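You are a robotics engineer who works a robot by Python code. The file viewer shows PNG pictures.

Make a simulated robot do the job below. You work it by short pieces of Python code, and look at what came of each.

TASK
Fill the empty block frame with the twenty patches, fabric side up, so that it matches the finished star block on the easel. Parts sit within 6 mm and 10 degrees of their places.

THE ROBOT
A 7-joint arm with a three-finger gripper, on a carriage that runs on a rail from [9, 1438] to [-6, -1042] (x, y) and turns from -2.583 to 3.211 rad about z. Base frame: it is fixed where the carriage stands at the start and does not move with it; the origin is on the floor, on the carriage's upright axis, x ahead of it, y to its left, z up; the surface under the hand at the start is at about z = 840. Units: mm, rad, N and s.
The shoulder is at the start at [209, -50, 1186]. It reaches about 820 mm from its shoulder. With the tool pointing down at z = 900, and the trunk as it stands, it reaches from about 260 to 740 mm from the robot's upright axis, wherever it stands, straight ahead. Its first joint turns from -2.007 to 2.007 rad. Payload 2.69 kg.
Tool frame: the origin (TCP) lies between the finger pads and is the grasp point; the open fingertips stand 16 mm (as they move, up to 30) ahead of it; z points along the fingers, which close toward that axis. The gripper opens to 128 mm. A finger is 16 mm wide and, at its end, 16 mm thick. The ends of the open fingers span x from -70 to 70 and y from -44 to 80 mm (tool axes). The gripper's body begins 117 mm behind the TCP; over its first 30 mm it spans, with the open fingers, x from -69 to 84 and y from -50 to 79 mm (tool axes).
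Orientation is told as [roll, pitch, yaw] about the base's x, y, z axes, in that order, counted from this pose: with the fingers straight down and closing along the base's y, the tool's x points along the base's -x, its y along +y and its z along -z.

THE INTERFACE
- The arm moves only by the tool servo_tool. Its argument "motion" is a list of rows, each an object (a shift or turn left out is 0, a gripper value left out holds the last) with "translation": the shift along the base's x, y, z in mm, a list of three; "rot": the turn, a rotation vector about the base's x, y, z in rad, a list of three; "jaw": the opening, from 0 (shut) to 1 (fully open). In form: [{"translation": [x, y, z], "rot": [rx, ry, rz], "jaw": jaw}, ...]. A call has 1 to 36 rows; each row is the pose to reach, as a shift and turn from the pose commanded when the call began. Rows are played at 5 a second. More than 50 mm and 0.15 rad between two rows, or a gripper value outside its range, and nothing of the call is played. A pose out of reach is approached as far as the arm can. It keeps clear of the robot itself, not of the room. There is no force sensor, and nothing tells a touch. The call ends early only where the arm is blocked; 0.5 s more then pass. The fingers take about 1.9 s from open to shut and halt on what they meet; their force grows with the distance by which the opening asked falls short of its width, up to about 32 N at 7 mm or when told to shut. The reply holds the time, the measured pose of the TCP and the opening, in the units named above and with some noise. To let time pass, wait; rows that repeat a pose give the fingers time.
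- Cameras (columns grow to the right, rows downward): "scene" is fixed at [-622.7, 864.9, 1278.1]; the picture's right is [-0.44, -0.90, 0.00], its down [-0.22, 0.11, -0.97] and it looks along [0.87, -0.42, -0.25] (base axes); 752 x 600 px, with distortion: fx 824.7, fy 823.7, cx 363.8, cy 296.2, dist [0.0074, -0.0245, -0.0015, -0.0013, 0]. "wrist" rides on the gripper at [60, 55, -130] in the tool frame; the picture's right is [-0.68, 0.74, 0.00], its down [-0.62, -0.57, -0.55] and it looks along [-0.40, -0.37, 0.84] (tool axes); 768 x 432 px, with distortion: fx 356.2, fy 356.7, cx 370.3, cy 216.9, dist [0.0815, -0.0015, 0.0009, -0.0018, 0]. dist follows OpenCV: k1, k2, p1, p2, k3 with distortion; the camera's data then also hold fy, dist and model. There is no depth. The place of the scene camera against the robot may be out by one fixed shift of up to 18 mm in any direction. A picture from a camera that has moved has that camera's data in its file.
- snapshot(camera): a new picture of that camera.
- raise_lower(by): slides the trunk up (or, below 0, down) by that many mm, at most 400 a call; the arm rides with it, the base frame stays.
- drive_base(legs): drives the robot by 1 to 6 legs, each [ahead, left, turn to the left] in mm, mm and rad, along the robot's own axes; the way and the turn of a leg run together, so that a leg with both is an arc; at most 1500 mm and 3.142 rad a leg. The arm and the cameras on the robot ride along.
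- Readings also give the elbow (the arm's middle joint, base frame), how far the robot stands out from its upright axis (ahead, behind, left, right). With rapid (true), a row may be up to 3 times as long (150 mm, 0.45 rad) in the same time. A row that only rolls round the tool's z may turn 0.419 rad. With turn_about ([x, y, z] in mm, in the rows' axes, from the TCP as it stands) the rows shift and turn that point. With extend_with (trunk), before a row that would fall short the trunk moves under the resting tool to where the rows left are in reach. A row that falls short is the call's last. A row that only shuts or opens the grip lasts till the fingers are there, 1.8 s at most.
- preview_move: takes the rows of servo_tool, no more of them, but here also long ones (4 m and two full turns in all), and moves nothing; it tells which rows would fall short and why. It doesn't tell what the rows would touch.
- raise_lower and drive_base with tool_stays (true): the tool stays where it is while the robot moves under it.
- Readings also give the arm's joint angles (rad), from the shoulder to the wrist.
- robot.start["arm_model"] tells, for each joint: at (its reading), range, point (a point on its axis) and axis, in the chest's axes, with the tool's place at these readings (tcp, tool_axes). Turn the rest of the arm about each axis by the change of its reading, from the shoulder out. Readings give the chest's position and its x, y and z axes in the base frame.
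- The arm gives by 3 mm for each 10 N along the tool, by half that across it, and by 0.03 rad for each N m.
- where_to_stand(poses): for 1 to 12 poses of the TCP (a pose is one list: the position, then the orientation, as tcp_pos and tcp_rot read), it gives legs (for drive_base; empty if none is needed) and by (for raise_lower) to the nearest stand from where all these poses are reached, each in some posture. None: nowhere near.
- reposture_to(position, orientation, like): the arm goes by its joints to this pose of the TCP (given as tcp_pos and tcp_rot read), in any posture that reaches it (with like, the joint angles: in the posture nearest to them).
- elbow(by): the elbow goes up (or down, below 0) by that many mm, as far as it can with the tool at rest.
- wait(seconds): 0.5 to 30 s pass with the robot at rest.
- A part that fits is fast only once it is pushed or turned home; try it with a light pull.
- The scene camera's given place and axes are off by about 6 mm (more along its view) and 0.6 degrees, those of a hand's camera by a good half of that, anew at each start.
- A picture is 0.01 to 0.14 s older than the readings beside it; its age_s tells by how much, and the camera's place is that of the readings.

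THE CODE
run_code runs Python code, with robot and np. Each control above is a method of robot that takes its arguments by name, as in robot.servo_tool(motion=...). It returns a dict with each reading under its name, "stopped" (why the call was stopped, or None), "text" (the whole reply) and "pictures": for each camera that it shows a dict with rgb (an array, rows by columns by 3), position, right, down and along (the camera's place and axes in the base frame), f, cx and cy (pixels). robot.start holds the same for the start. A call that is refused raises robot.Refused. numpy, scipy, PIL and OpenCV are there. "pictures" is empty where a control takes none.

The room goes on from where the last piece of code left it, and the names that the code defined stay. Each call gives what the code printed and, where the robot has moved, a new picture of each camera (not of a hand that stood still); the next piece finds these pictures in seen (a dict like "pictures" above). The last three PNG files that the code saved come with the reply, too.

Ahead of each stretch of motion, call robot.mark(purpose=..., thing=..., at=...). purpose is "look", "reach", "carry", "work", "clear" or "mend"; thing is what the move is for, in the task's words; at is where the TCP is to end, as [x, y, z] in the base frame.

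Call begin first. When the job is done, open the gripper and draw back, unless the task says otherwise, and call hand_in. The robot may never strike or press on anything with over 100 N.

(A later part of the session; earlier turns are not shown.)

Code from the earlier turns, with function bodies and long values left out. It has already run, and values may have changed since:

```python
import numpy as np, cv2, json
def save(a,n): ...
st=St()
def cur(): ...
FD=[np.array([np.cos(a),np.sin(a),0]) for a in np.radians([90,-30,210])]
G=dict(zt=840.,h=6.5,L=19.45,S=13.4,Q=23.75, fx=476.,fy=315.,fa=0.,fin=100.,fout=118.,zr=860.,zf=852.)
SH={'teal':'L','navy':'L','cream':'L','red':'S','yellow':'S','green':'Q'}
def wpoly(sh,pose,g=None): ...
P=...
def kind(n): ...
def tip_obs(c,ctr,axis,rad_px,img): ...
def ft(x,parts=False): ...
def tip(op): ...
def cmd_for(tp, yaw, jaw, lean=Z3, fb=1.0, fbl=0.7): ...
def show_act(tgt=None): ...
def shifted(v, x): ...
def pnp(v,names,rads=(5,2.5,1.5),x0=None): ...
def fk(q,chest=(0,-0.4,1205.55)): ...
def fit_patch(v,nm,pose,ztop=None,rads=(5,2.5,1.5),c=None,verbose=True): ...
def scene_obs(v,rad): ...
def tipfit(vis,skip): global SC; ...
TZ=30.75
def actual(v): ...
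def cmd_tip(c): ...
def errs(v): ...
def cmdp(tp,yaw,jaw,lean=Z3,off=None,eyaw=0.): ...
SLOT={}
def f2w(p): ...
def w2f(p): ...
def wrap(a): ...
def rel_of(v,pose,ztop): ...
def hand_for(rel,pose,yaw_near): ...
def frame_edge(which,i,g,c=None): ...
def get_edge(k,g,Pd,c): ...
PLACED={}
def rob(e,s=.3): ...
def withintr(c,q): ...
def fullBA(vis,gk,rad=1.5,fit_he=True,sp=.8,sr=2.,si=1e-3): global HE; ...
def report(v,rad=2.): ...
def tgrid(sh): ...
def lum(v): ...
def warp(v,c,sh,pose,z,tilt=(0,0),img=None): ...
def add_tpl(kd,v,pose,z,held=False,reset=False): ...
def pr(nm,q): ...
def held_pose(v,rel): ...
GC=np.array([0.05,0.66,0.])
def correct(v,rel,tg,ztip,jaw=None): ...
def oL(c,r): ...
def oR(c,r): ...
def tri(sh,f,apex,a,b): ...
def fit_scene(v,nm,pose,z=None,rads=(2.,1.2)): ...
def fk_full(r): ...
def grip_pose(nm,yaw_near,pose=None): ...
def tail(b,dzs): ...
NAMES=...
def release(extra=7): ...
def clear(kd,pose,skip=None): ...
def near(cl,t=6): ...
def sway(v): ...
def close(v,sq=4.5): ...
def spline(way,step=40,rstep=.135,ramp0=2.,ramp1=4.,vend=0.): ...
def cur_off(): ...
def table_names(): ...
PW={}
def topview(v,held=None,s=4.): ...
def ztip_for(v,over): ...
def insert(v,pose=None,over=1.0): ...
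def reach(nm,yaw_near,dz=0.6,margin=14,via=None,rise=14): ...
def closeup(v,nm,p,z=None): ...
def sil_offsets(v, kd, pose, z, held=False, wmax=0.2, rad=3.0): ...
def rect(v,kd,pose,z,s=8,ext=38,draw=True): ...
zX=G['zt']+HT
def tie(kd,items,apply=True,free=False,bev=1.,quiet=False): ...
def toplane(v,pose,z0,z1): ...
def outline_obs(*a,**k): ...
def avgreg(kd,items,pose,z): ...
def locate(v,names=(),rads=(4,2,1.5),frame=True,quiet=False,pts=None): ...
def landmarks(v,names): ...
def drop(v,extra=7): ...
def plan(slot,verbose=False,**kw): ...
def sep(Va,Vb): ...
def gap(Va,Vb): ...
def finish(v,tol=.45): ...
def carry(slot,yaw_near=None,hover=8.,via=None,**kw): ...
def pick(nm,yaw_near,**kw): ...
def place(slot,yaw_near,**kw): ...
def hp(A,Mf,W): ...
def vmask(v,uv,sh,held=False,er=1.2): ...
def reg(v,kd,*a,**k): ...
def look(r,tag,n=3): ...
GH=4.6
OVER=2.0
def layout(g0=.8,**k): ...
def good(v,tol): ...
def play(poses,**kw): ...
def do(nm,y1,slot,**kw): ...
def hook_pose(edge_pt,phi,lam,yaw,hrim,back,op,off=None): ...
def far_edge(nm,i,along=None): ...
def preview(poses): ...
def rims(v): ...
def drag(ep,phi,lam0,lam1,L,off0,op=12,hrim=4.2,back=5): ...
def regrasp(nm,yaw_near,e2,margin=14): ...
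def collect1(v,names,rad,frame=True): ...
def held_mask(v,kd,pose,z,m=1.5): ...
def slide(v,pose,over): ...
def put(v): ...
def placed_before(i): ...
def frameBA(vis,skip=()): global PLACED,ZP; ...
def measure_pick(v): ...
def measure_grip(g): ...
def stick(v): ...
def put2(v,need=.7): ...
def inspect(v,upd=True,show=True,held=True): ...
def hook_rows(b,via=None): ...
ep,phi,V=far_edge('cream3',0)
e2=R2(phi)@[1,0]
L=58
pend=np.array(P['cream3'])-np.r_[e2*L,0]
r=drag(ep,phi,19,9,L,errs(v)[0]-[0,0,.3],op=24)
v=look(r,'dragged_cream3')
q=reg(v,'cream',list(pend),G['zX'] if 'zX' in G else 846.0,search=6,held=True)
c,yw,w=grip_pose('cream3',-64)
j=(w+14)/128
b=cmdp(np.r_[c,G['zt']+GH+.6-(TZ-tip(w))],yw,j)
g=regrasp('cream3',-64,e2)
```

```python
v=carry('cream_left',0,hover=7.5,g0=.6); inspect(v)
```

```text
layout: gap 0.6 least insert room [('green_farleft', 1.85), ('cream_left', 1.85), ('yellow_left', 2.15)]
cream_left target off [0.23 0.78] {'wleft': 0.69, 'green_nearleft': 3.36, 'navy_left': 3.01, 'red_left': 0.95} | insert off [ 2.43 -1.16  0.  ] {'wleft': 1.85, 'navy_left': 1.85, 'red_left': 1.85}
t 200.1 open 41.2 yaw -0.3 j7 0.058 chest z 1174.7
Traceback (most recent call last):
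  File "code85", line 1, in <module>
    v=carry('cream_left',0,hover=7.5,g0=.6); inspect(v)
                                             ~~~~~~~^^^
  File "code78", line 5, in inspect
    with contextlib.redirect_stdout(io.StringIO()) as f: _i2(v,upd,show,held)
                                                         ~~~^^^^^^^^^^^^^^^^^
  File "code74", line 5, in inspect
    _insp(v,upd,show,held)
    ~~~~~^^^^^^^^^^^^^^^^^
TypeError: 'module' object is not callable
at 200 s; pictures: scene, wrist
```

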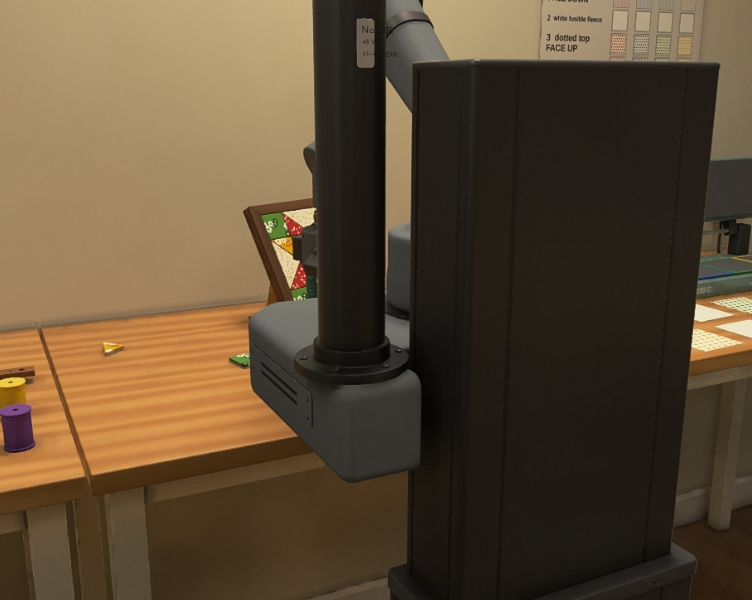

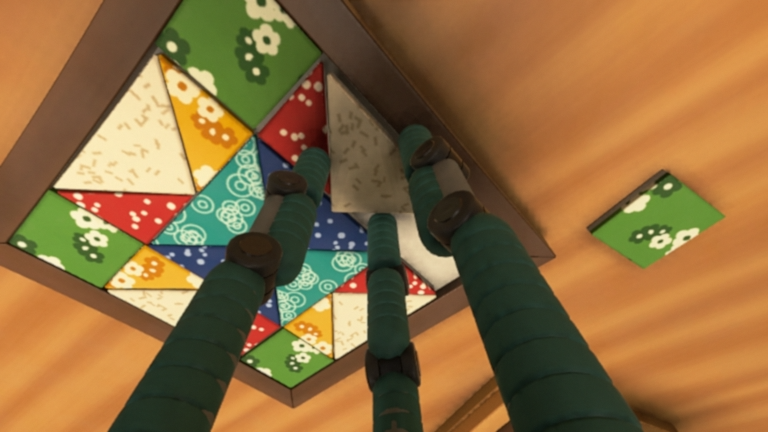

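```python
import linecache
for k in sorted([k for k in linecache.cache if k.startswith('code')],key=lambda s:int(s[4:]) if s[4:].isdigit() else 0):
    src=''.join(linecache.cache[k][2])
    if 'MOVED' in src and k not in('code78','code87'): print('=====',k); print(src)
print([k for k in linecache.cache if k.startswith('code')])
import gc,types
print([(f.__name__,f.__code__.co_filename) for f in gc.get_objects() if isinstance(f,types.FunctionType) and f.__name__=='inspect'])
```

```text
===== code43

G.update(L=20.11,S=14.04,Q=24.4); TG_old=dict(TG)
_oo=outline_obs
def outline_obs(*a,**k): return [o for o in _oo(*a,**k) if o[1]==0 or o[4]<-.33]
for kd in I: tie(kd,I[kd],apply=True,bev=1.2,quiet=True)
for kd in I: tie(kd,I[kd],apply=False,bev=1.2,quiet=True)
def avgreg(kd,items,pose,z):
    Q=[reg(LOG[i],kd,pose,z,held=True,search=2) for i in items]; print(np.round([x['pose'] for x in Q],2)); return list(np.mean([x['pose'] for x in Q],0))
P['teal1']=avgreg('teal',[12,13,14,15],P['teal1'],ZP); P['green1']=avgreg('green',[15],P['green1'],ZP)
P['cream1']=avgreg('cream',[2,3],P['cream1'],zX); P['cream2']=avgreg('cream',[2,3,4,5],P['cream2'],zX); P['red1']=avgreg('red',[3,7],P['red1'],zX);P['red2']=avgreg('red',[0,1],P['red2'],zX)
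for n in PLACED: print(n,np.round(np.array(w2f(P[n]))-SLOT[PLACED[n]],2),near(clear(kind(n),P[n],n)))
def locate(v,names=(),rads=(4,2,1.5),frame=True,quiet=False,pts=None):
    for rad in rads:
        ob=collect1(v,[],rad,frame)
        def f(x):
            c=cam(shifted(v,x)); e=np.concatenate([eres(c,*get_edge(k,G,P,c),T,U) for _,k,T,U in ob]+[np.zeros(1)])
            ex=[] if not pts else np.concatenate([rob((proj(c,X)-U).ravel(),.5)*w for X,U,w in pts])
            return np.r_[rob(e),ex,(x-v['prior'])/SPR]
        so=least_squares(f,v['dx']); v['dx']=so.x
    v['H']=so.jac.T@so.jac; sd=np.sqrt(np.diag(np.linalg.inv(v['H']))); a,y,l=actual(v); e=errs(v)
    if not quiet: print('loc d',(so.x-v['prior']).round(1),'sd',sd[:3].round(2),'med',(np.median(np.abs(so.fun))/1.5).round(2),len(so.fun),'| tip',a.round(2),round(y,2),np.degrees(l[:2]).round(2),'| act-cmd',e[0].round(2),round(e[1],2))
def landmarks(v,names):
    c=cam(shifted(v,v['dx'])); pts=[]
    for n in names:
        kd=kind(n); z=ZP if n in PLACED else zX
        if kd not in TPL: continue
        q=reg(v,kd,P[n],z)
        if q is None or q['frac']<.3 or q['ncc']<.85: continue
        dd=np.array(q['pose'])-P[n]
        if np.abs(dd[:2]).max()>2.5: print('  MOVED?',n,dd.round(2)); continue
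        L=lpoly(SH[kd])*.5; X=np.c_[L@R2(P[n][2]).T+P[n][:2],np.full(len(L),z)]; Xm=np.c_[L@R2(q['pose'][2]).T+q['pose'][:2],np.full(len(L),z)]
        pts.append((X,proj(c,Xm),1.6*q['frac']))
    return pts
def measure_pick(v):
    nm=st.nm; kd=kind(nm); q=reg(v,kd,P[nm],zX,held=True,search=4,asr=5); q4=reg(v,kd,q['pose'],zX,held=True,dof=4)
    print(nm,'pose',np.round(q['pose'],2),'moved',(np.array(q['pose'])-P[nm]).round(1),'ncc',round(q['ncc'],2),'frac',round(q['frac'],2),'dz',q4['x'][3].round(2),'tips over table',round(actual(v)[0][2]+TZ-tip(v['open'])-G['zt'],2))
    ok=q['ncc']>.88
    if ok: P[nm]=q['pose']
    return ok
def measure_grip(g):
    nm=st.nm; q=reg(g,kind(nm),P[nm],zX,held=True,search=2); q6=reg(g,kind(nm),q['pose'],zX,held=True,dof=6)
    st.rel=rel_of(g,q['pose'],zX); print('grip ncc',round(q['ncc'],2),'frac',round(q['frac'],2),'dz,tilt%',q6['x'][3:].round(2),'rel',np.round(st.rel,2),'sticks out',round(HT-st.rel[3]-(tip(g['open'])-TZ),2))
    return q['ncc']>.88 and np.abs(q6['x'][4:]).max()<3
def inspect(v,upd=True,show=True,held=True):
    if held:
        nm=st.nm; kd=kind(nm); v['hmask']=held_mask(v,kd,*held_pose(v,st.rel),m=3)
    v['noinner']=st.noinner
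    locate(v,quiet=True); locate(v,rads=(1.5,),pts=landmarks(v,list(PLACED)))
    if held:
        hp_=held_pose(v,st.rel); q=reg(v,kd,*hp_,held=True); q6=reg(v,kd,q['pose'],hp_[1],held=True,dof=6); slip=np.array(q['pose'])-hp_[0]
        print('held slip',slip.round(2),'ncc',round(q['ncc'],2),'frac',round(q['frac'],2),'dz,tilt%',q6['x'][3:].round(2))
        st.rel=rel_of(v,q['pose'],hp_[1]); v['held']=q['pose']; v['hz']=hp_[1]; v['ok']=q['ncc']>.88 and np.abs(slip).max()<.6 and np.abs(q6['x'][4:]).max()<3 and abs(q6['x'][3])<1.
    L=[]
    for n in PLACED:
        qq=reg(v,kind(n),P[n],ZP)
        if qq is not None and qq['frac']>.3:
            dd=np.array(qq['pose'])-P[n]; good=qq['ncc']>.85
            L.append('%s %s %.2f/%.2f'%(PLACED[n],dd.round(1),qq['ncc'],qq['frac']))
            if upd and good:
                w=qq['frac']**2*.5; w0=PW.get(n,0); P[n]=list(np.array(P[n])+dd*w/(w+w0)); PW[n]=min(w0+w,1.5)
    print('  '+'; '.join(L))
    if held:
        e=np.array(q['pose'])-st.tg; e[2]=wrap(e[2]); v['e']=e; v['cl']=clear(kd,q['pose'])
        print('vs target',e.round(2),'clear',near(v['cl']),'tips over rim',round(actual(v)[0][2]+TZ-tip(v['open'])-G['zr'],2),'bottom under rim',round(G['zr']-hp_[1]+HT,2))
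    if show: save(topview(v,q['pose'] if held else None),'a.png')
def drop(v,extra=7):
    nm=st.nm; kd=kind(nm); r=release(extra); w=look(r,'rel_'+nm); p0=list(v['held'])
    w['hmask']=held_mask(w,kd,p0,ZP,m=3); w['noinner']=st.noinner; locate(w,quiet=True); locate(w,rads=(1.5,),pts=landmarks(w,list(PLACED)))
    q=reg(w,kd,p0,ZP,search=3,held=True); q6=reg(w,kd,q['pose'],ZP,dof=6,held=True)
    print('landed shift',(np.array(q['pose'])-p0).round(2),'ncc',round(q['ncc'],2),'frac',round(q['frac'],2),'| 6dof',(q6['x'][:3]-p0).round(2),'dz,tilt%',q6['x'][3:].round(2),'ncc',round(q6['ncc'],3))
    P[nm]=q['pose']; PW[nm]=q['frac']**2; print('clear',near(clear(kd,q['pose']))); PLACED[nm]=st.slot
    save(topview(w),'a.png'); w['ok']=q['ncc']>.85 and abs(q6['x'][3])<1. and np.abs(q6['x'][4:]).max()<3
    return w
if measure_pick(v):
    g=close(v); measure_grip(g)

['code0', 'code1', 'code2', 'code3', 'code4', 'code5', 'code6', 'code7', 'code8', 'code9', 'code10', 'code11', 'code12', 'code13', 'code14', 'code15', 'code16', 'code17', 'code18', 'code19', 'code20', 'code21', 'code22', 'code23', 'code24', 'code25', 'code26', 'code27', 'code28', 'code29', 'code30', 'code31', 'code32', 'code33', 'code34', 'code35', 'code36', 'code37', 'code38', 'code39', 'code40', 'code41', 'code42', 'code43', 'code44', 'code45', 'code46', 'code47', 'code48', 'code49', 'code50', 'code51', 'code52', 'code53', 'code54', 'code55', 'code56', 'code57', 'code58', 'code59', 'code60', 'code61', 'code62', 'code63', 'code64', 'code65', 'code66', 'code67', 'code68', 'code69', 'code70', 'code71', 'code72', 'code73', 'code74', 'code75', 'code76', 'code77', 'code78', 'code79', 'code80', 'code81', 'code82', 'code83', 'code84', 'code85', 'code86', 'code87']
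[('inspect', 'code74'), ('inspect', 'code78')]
at 200 s; pictures: none, as the robot has not moved
```

```python
src=''.join(linecache.cache['code43'][2]); s=src[src.index('def inspect('):src.index('def drop(')].replace('def inspect(','def _insp(')
exec(s,globals())
inspect(v)
```

```text
loc d [-0.  -0.6  1.1 -0.9 -1.2  0.8] sd [0.06 0.07 0.11] med 0.08 178 | tip [483.51 393.03 866.9 ] -0.38 [-0.11  0.17] | act-cmd [ 1.32 -1.07  0.44] -0.09
held slip [ 0.03 -0.03  0.09] ncc 0.93 frac 0.71 dz,tilt% [-0.05 -1.03 -0.41]
vs target [ 2.48 -1.66 -0.  ] clear {'wleft': 2.35, 'green_nearleft': 5.78, 'navy_left': 1.34, 'red_left': 1.51} tips over rim 7.54 bottom under rim -2.98
at 200 s; pictures: a.png
```

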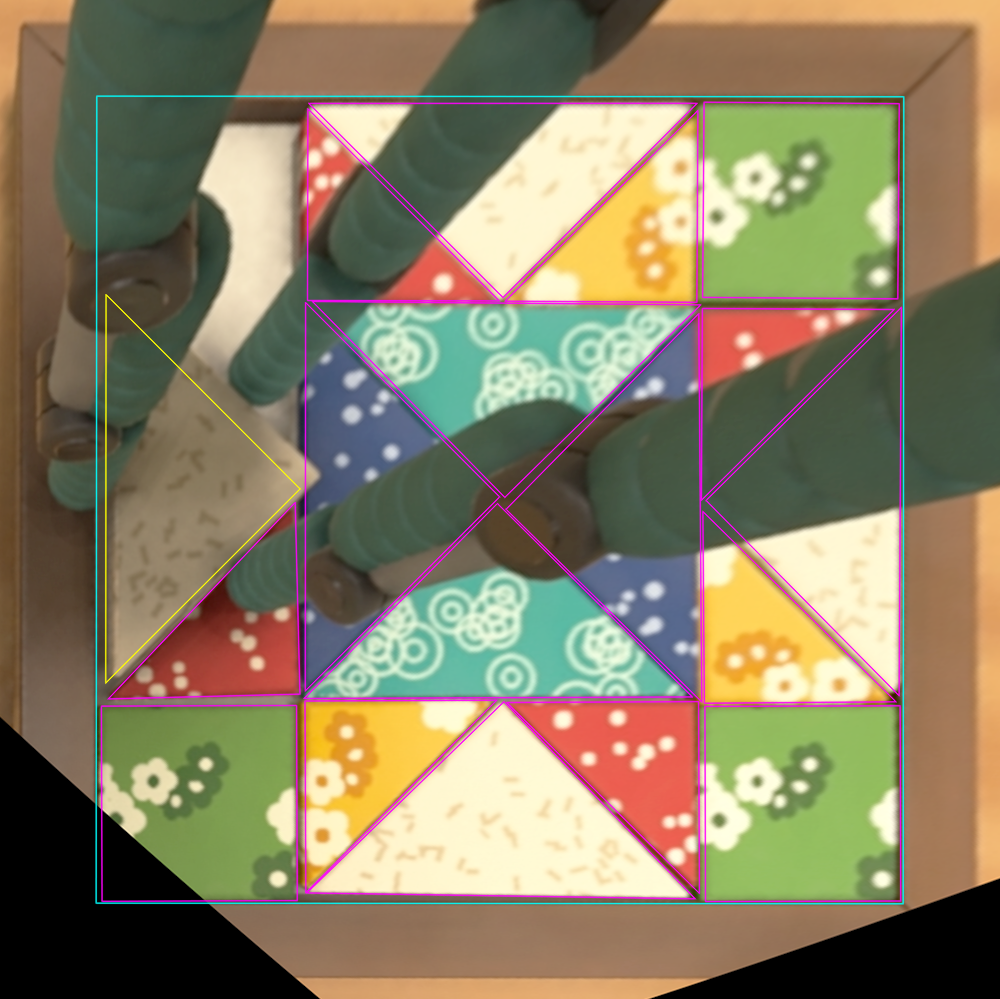

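```python
v=insert(v,over=OVER-.2); inspect(v,show=False)
print(np.round(np.array(w2f(v['held']))-SLOT['cream_left'],2))
print({PLACED[n]:np.round(np.array(w2f(P[n]))-SLOT[PLACED[n]],2) for n in PLACED if 'left' in PLACED[n] or 'far' in PLACED[n]})
```

```text
t 201.1 open 41.2 yaw -0.3 j7 0.068 chest z 1174.7
loc d [-0.3 -0.6  1.1 -0.8 -0.7  0.8] sd [0.06 0.07 0.11] med 0.07 173 | tip [483.67 394.12 861.13] -0.43 [ 0.09 -0.45] | act-cmd [ 1.53 -0.47  0.42] -0.15
held slip [-0.07 -0.   -0.1 ] ncc 0.93 frac 0.71 dz,tilt% [-0.17  0.17 -0.26]
vs target [ 2.57 -0.56 -0.16] clear {'wleft': 1.12, 'green_nearleft': 5.93, 'navy_left': 2.43, 'red_left': 2.31} tips over rim 1.78 bottom under rim 2.79
[ 2.8   0.22 -0.16]
{'green_farright': array([-0.07, -0.17, -0.38]), 'teal_far': array([-0.21, -1.43, -0.46]), 'green_nearleft': array([-0.91,  0.11,  0.25]), 'yellow_far': array([-1.07,  0.16, -0.31]), 'cream_far': array([-0.25, -0.69,  0.07]), 'red_far': array([-0.8 , -1.25, -0.08]), 'navy_left': array([ 0.77, -0.76, -0.01]), 'red_left': array([ 0.44, -0.28,  1.49])}
at 201 s; pictures: scene, wrist
```

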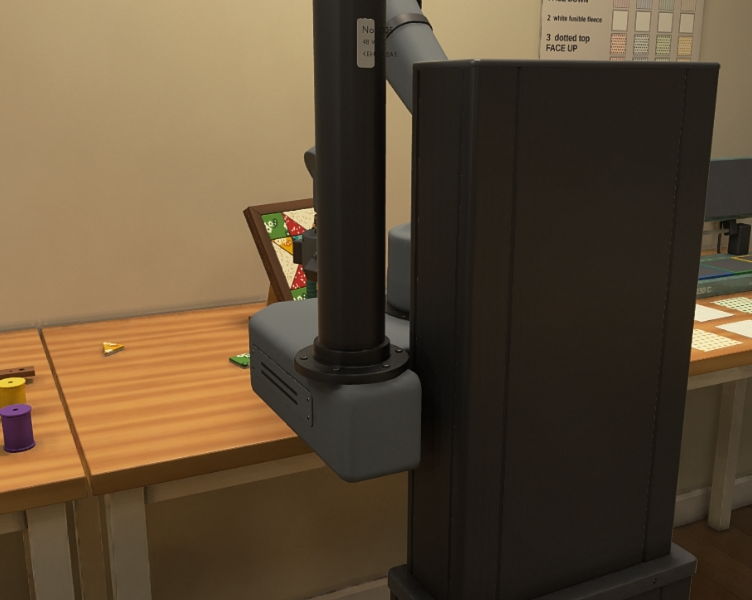

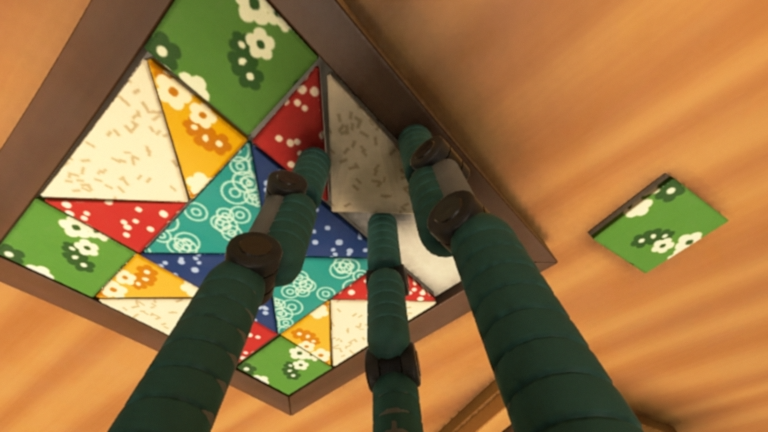

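```python
st.tg=np.array(f2w(np.array(SLOT['cream_left'],float)+[-1.9,.7,0]))
print(near(clear('cream',st.tg)))
v=slide(v,st.tg,over=OVER); PW[[n for n in PLACED if PLACED[n]=='red_left'][0]]=0.05; inspect(v)
print(np.round(np.array(w2f(v['held']))-SLOT['cream_left'],2), v['ok'])
```

```text
{'wleft': 0.77, 'green_nearleft': 1.26, 'navy_left': 2.91, 'red_left': -0.6}
t 201.9 open 41.2 yaw -0.1 j7 0.075 chest z 1174.7
loc d [-0.5 -0.8  1.  -0.7 -0.9  1.6] sd [0.06 0.07 0.11] med 0.07 179 | tip [479.01 394.48 861.04] -0.44 [ 0.12 -0.45] | act-cmd [ 0.87 -0.53  0.14] -0.29
held slip [-0.01 -0.01  0.  ] ncc 0.94 frac 0.71 dz,tilt% [ 0.02 -0.3  -0.07]
  changed: ['red_left [-0.5 -0.2 -0.8] 0.97/0.49']
vs target [ 0.04 -0.14 -0.16] clear {'wleft': 0.77, 'green_nearleft': 1.34, 'navy_left': 2.76, 'red_left': -0.1} tips over rim 1.68 bottom under rim 2.88
[-1.86  0.56 -0.16] True
at 202 s; pictures: scene, wrist, a.png
```

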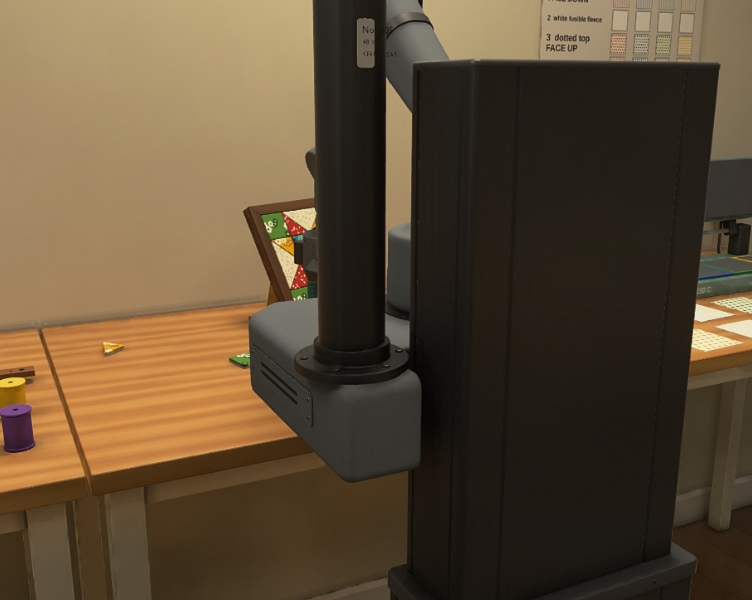

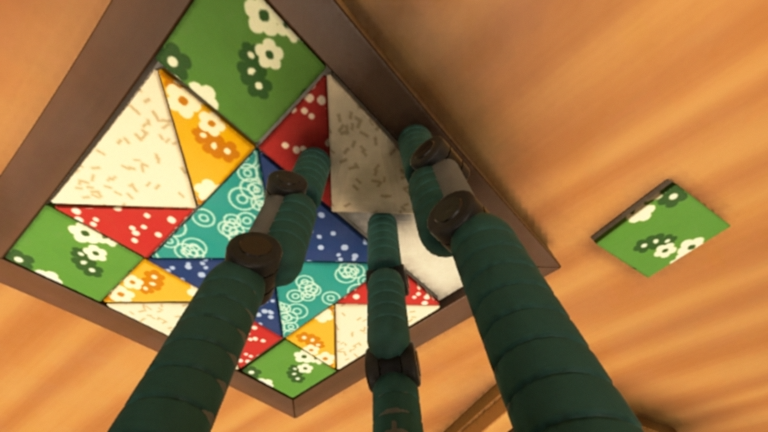

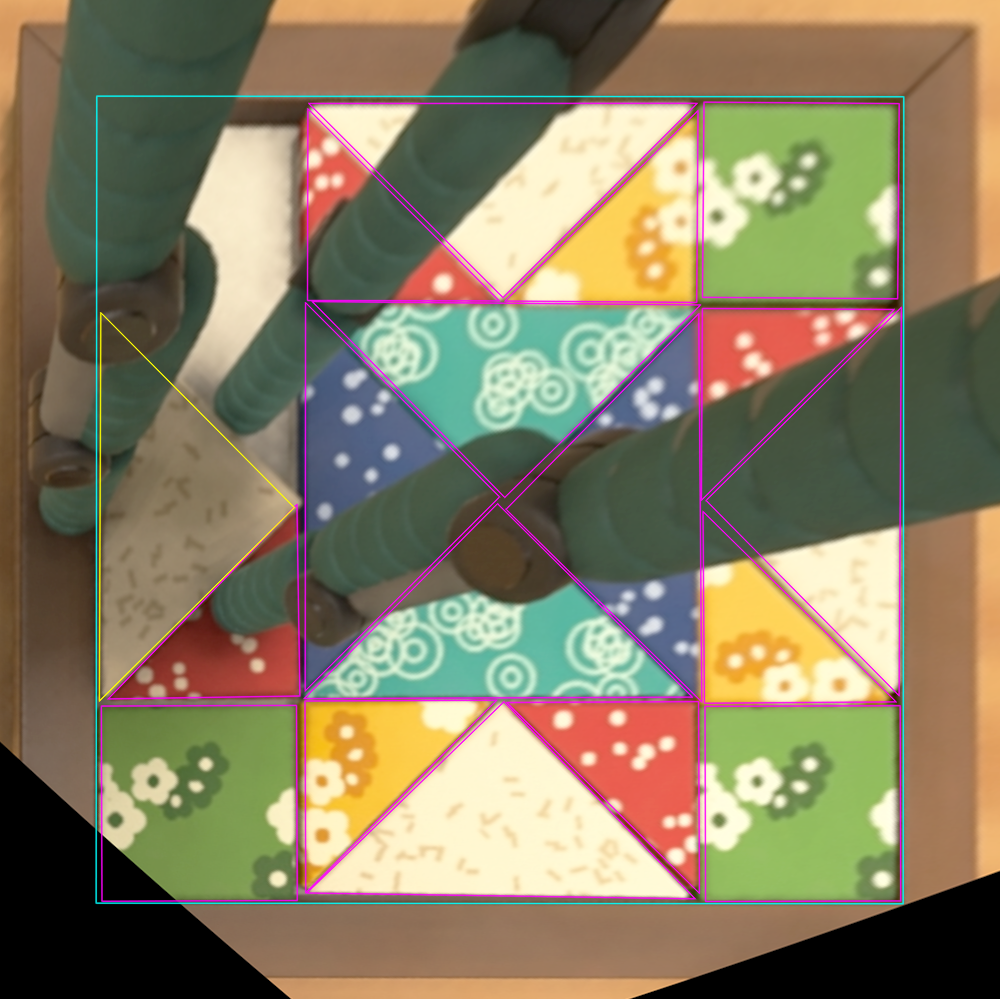

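```python
w=drop(v); print(w['ok'], np.round(np.array(w2f(P['cream3']))-SLOT['cream_left'],2))
print(FD, GC, TZ, [round(tip(o),2) for o in (0,6,12,24,40)])
print(wpoly(SH['yellow'],P['yellow2']).round(1))
```

```text
t 202.5 open 48.5 yaw -0.1 j7 0.066 chest z 1174.7
loc d [ 0.  -0.7  1.  -0.5 -1.7  0.5] sd [0.06 0.07 0.11] med 0.08 179 | tip [478.99 394.76 861.04] 0.11 [ 0.12 -0.44] | act-cmd [ 0.84 -0.25  0.14] 0.25
landed shift [-0.01  0.22  0.35] ncc 0.95 frac 0.78 | 6dof [-0.05  0.25  0.31] dz,tilt% [ 0.12 -0.31 -0.48] ncc 0.954
clear {'wleft': 0.52, 'green_nearleft': 1.19, 'navy_left': 2.99, 'red_left': 0.18}
True [-1.87  0.79  0.19]
[array([0., 1., 0.]), array([ 0.8660254, -0.5      ,  0.       ]), array([-0.8660254, -0.5      ,  0.       ])] [0.05 0.66 0.  ] 30.75 [np.float64(28.08), np.float64(28.83), np.float64(29.46), np.float64(30.34), np.float64(30.76)]
[[827.1 688.8]
 [759.6 695.6]
 [789.9 658.5]]
at 203 s; pictures: scene, wrist, a.png
```

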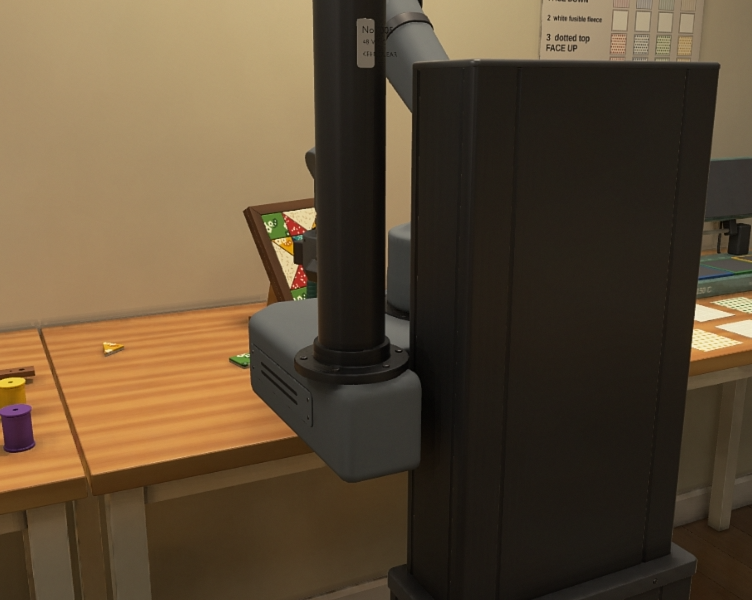

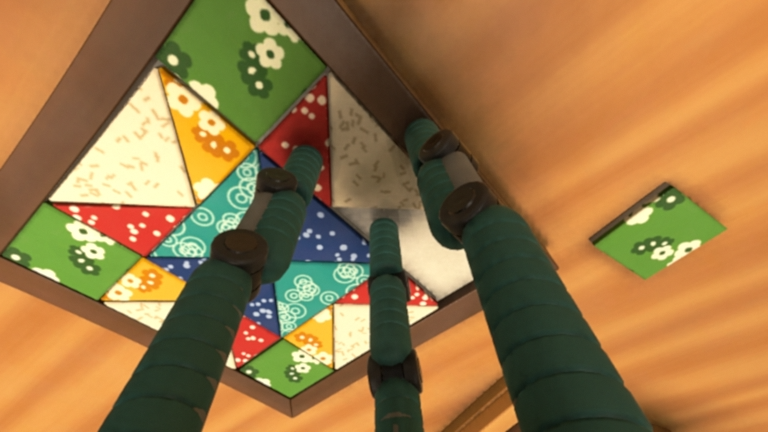

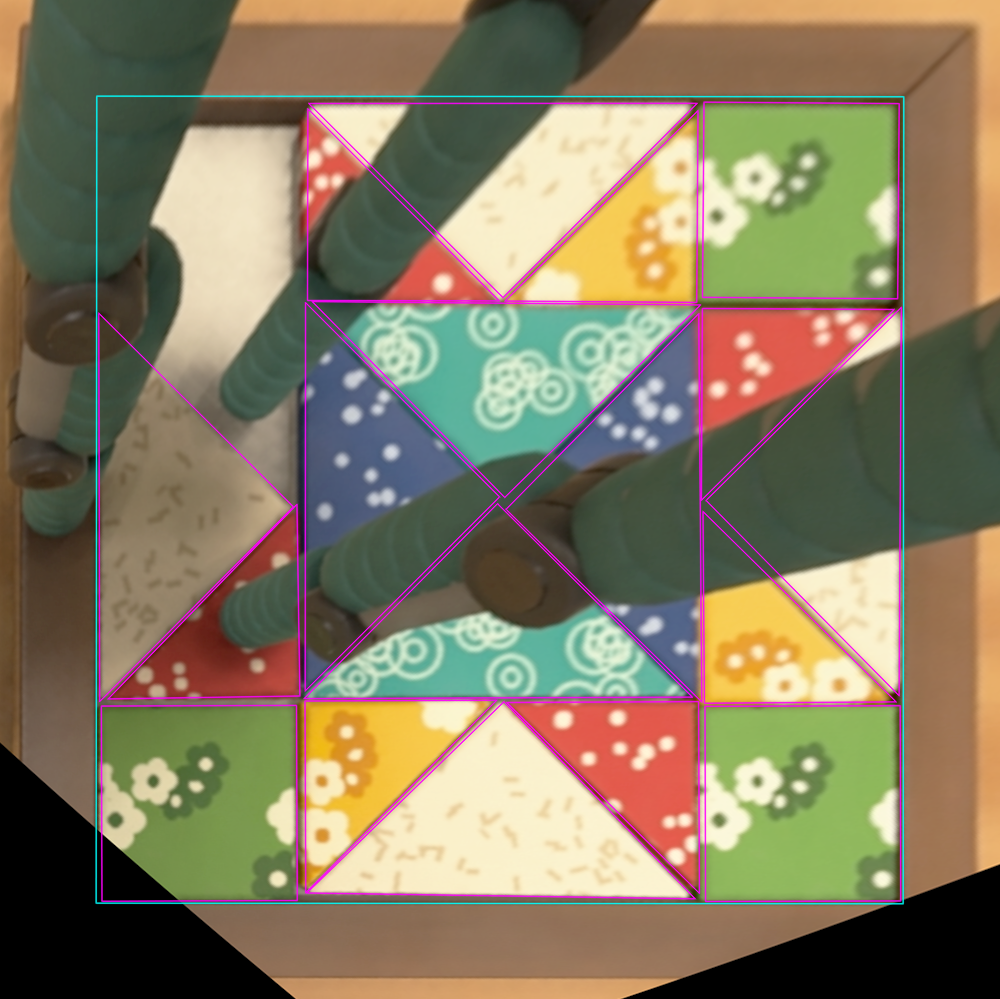

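```python
def corner(nm):
    V=wpoly(SH[kind(nm)],P[nm]); C=V[0]; a=(V[1]-C)/np.linalg.norm(V[1]-C); b=(V[2]-C)/np.linalg.norm(V[2]-C); e=-(a+b)/np.linalg.norm(a+b)
    return C,e,np.degrees(np.arctan2(e[1],e[0]))
P['yellow2']=[795.,678.3,84.2]
C,e2,phi=corner('yellow2'); print(C,e2,phi)
for lam in (24,26,28,30,32):
    b=hook_pose(C-e2*17,phi,lam,phi+30,3.2,12,12)
    print(lam,b[0].round(1),preview([(b[0]+[0,0,20],)+b[1:],(b[0]+[0,0,7],)+b[1:],b]))
```

```text
[830.1408676  688.84276553] [0.95782249 0.28736052] 16.700000000000045
24 [827.9 688.6 874.2] would fall short: row 1, 2, 3 (row 1: the arm is stretched; short by 11.0 mm and 0.017 rad; no clear posture reaches the last pose from here; it does with the tool turned by [0.175, -0.175, 0.052] rad about the base axes; with extend_with the robot looks for a place from which the rows are in reach)
26 [827.  688.3 874.2] every row is in reach
28 [826.1 688.  874.2] every row is in reach
30 [825.1 687.8 874.2] every row is in reach
32 [824.2 687.5 874.1] every row is in reach
at 203 s; pictures: scene, wrist
```

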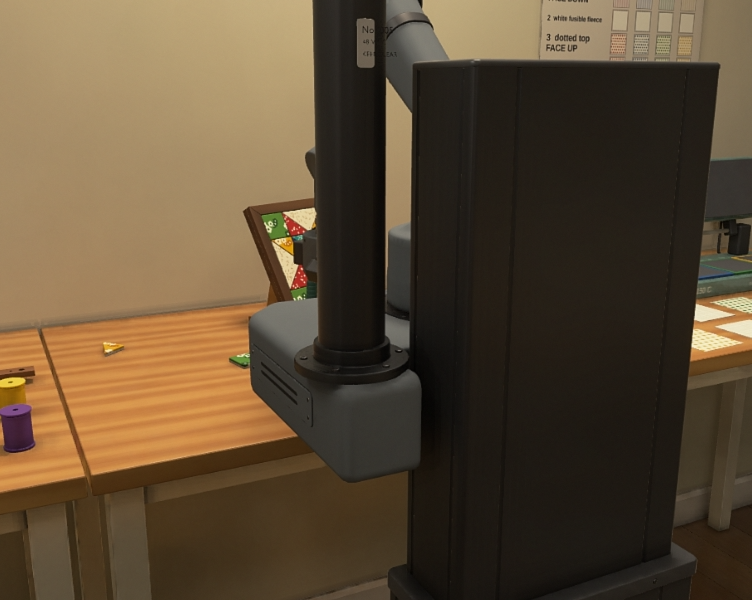

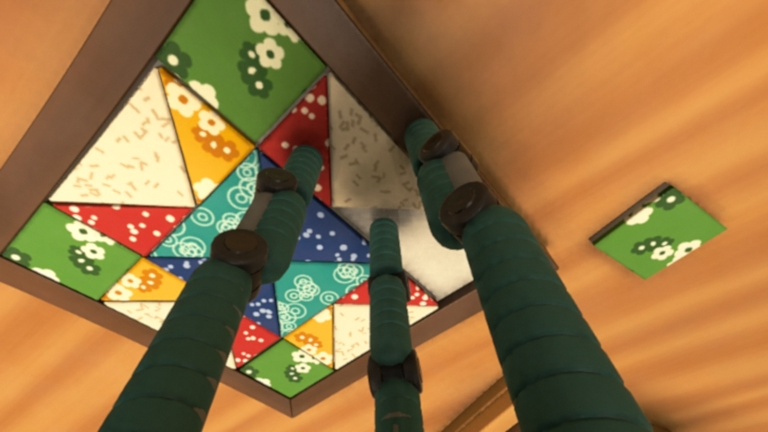

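```python
LAM=29.
b=hook_pose(C-e2*17,phi,LAM,phi+30,4.0,11,12)
rows=hook_rows(b)
Ld=110
chk=[hook_pose(C-e2*(17+s),phi,LAM+(10-LAM)*s/Ld,phi+30,3.2,0,12) for s in np.linspace(0,Ld,8)]
t1=preview(rows); t2=preview([rows[-1]]+chk); print(len(rows),t1,t2)
if 'short' not in t1+t2:
    st.nm='yellow2'
    robot.mark(purpose='reach',thing=NAMES['yellow'],at=[float(x) for x in b[0]])
    r=play(rows); v=look(r,'hook_yellow2'); print(errs(v)); print(rims(v))
    q=reg(v,'yellow',P['yellow2'],zX,held=True,search=10,asr=10); print(np.round(q['pose'],2),q['ncc'],q['frac'])
    q4=reg(v,'yellow',q['pose'],zX,held=True,dof=4); print(q4['x'].round(2),q4['sd'].round(2))
    closeup(v,'yellow2',q['pose'],zX)
```

```text
17 every row is in reach every row is in reach
t 206.5 open 11.6 yaw 46.7 j7 -0.564 chest z 1174.7
(array([ 0.70452005,  0.20586536, -0.70681521]), np.float64(2.2490388442600207), array([ 0.01292318, -0.00012645, -0.03925873]))
[[822.2 699.9   9.9]
 [829.1 677.    9.9]
 [843.  693.6  20. ]]
[797.89 678.58  84.66] 0.9813283268218028 0.9238987508218277
[798.55 678.66  84.67  -0.66] [0.22 0.04 0.11 0.22]
at 206 s; pictures: scene, wrist, a.png
```

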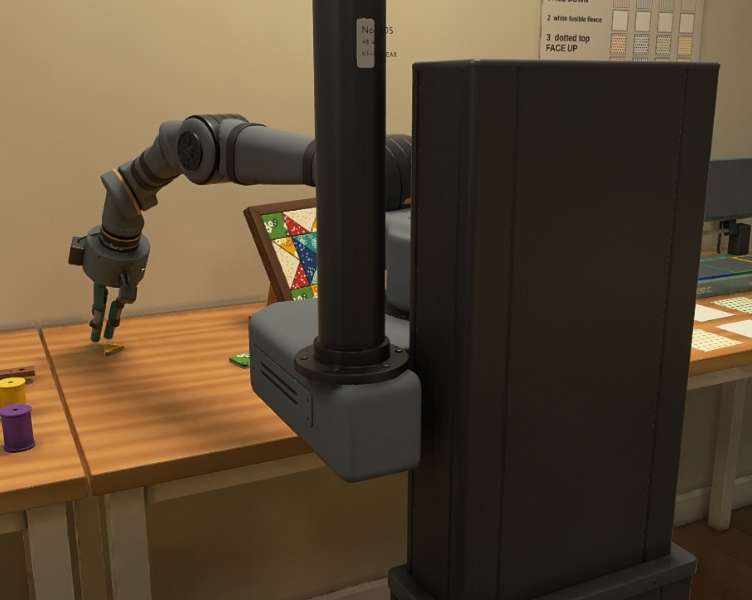

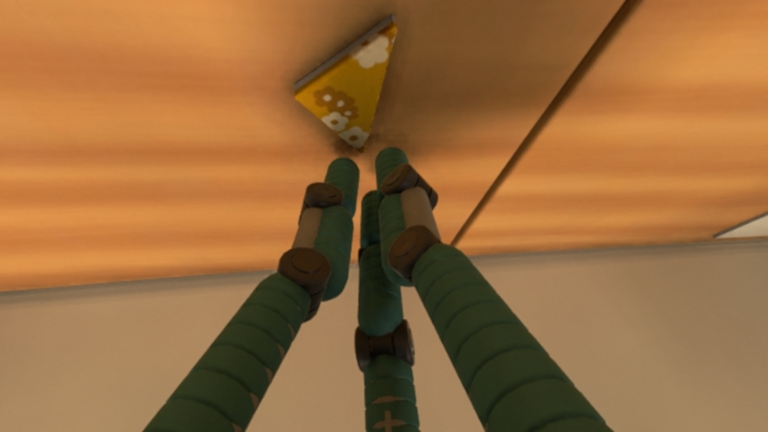

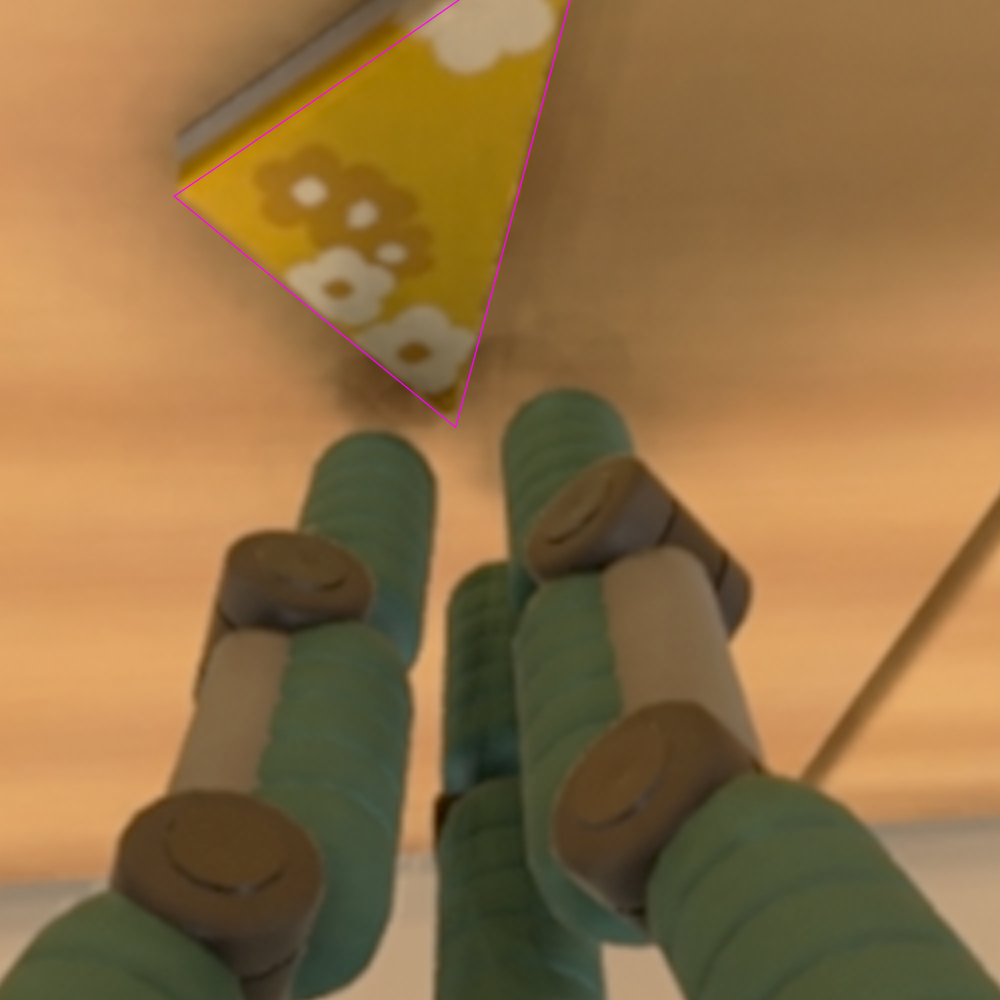

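```python
P['yellow2']=[float(x) for x in q['pose']]
C,e2,phi=corner('yellow2'); print(C,phi)
Ld=115; pend=np.array(P['yellow2'])-np.r_[e2*Ld,0]; print(pend,np.hypot(pend[0]-61,pend[1]-450))
r=drag(C-e2*17,phi,LAM,10,Ld,errs(v)[0],op=12,hrim=3.2,back=8)
v=look(r,'dragged_yellow2'); print(errs(v)); print(rims(v))
q=reg(v,'yellow',list(pend),zX,search=10,asr=15,held=True); print(np.round(q['pose'],2),q['ncc'],q['frac'])
closeup(v,'yellow2',q['pose'],zX)
```

```text
[832.94742462 689.41025568] 17.16386127797565
[688.01462197 644.64621377  84.66386128] 656.532165774488
t 209.2 open 11.2 yaw 46.7 j7 -0.642 chest z 1174.7
(array([ 3.29906059, -0.29370662,  4.06438648]), np.float64(0.3005468428723219), array([ 0.00436046, -0.00905257, -0.00492497]))
[[706.3 662.3   6.9]
 [713.1 639.8   6.8]
 [728.9 656.8  10.6]]
[697.59 643.72  61.41] 0.15993760986082117 0.7948717948717948
at 209 s; pictures: scene, wrist, a.png
```

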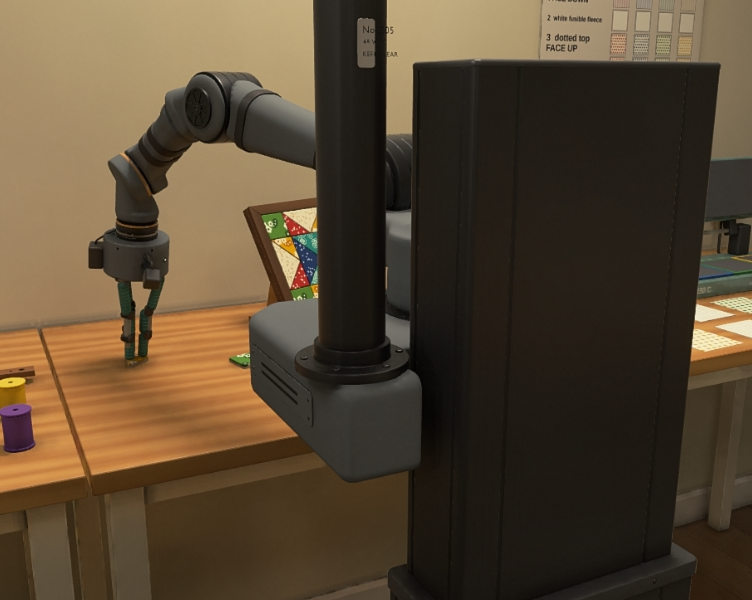

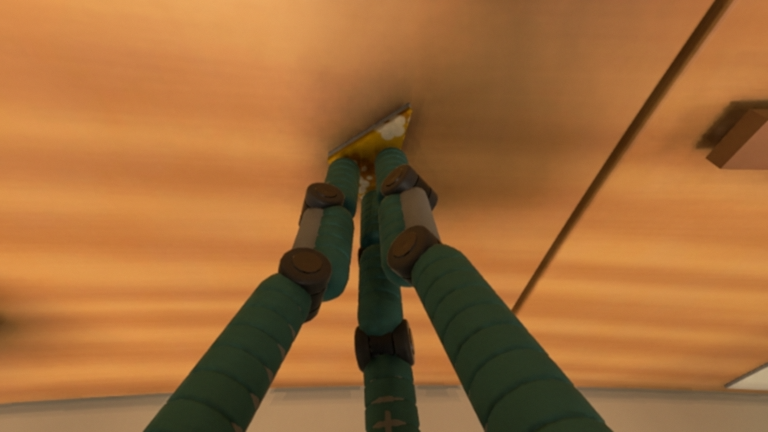

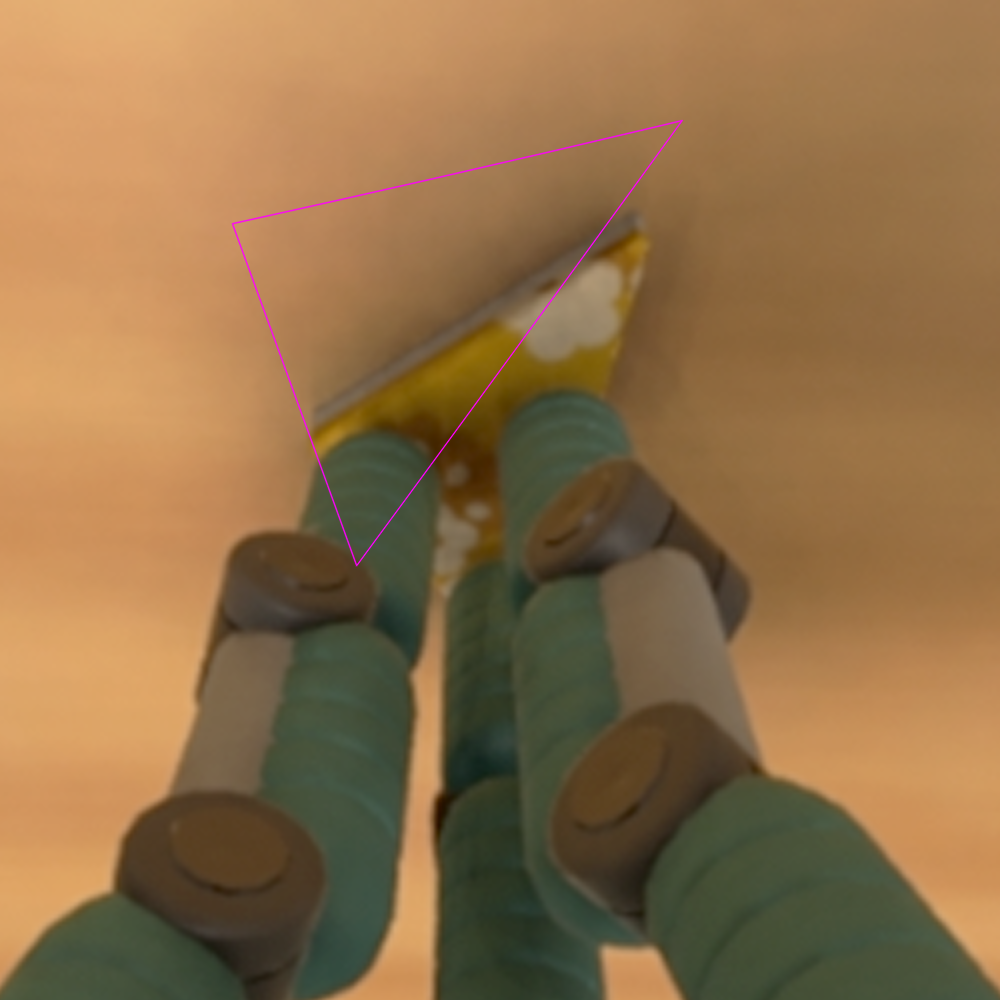

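```python
best=None
for s in (18,24,30):
    q=reg(v,'yellow',list(pend+np.r_[e2*s,0]),zX,search=6,asr=8,held=True)
    if q is not None:
        print(s,np.round(q['pose'],2),round(q['ncc'],2),round(q['frac'],2))
        if best is None or q['ncc']>best['ncc']: best=q
q=best; q6=reg(v,'yellow',q['pose'],zX,held=True,dof=6); print(q6['x'].round(2),q6['sd'].round(2))
print(np.hypot(q['pose'][0]-61,q['pose'][1]-450))
closeup(v,'yellow2',q['pose'],zX)
c,yw,w_=grip_pose('yellow2',-6,q['pose']); j=(w_+14)/128
for s in (0,5,10,15,20,25):
    b=cmdp(np.r_[c-e2*s,G['zt']+GH+.6-(TZ-tip(w_))],yw,j); print(s,preview([(b[0]+[0,0,15],)+b[1:],b])[:110])
```

```text
18 [708.69 649.34  91.98] 0.23 0.61
24 [708.54 649.42  92.25] 0.22 0.62
30 [718.73 653.21  82.83] 0.92 0.32
[718.81 653.25  83.03  -0.13  -1.9   -0.66] [1.88 0.27 0.88 2.64 3.17 4.01]
688.4097002375742
0 would fall short: row 1, 2 (row 1: the arm is stretched; short by 2.0 mm and 0.07 rad; no clear posture reache
5 every row is in reach
10 every row is in reach
15 every row is in reach
20 every row is in reach
25 every row is in reach
at 209 s; pictures: scene, wrist, a.png
```

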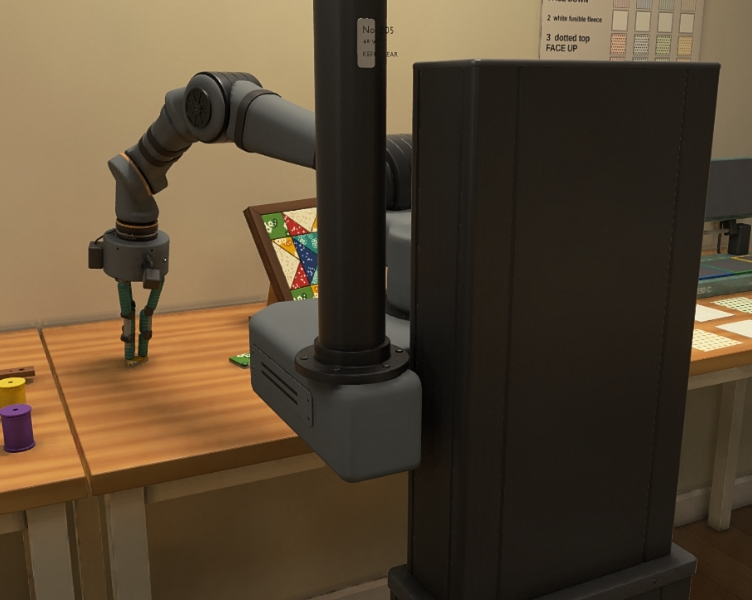

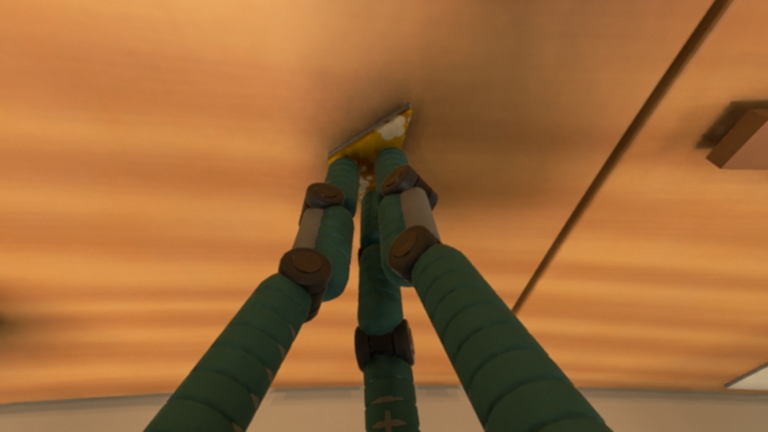

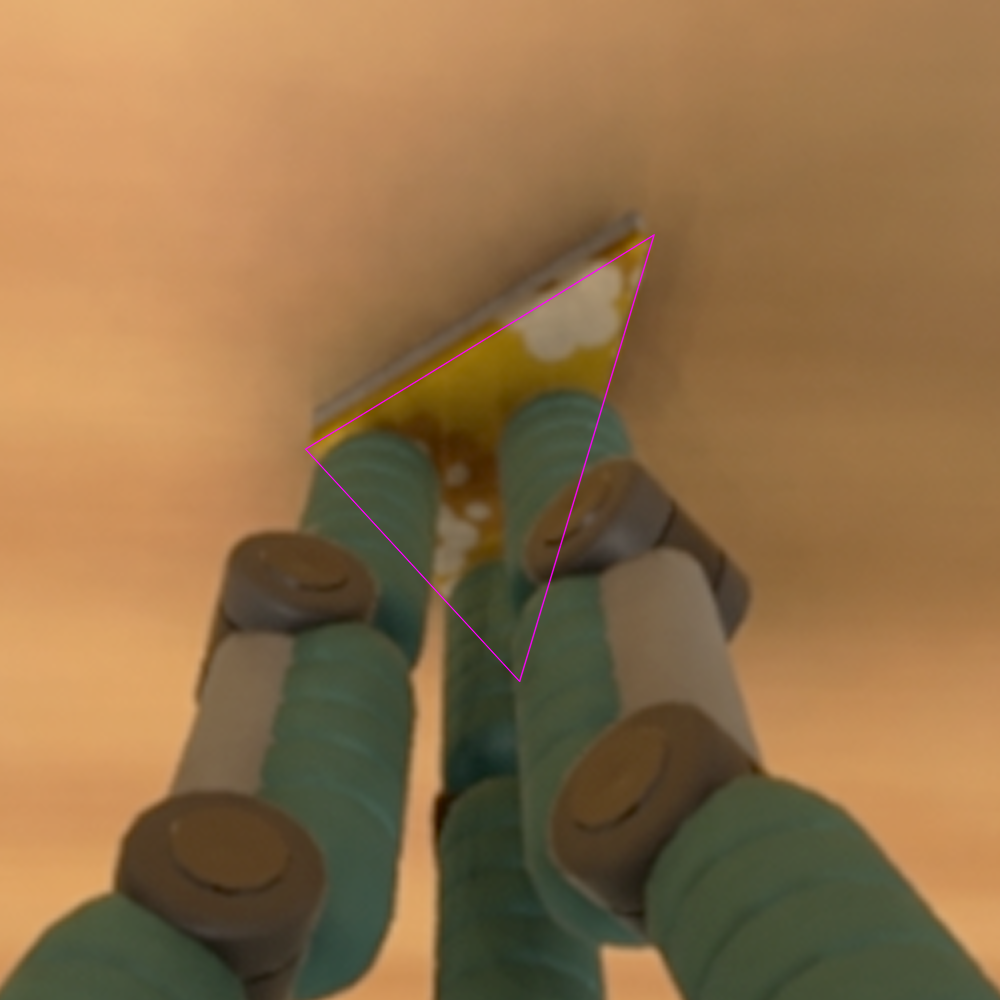

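```python
P['yellow2']=[float(x) for x in q['pose']]
a=cur(); L2=30
ks=np.array([.12,.4,.72,.93,1.])
rows=[(a[0]+np.r_[-e2*L2*k,1.0*min(1,2*k)],a[1],a[2],a[3]) for k in ks]
robot.mark(purpose='work',thing=NAMES['yellow'],at=[float(x) for x in rows[-1][0]])
r=play(rows); v=look(r,'dragged2_yellow2'); print(errs(v)); print(rims(v))
pend=np.array(P['yellow2'])-np.r_[e2*L2,0]
best=None
for s in (0,6,12):
    q=reg(v,'yellow',list(pend+np.r_[e2*s,0]),zX,search=5,asr=8,held=True)
    if q is not None:
        print(s,np.round(q['pose'],2),round(q['ncc'],2),round(q['frac'],2))
        if best is None or q['ncc']>best['ncc']: best=q
q=best; print(np.hypot(q['pose'][0]-61,q['pose'][1]-450)); closeup(v,'yellow2',q['pose'],zX)
```

```text
t 210.9 open 11.2 yaw 46.7 j7 -0.553 chest z 1176.7
(array([3.28308781, 0.40886375, 3.36525667]), np.float64(0.26206615205030914), array([ 0.00727057, -0.00503796, -0.00506274]))
[[677.7 654.    7.2]
 [684.5 631.4   7.1]
 [700.3 648.5  10.9]]
0 [696.18 641.64  77.04] 0.46 0.2
6 [699.19 645.12  84.63] 0.9 0.12
12 [699.22 645.11  84.61] 0.88 0.12
667.3566654413687
at 211 s; pictures: scene, wrist, a.png
```

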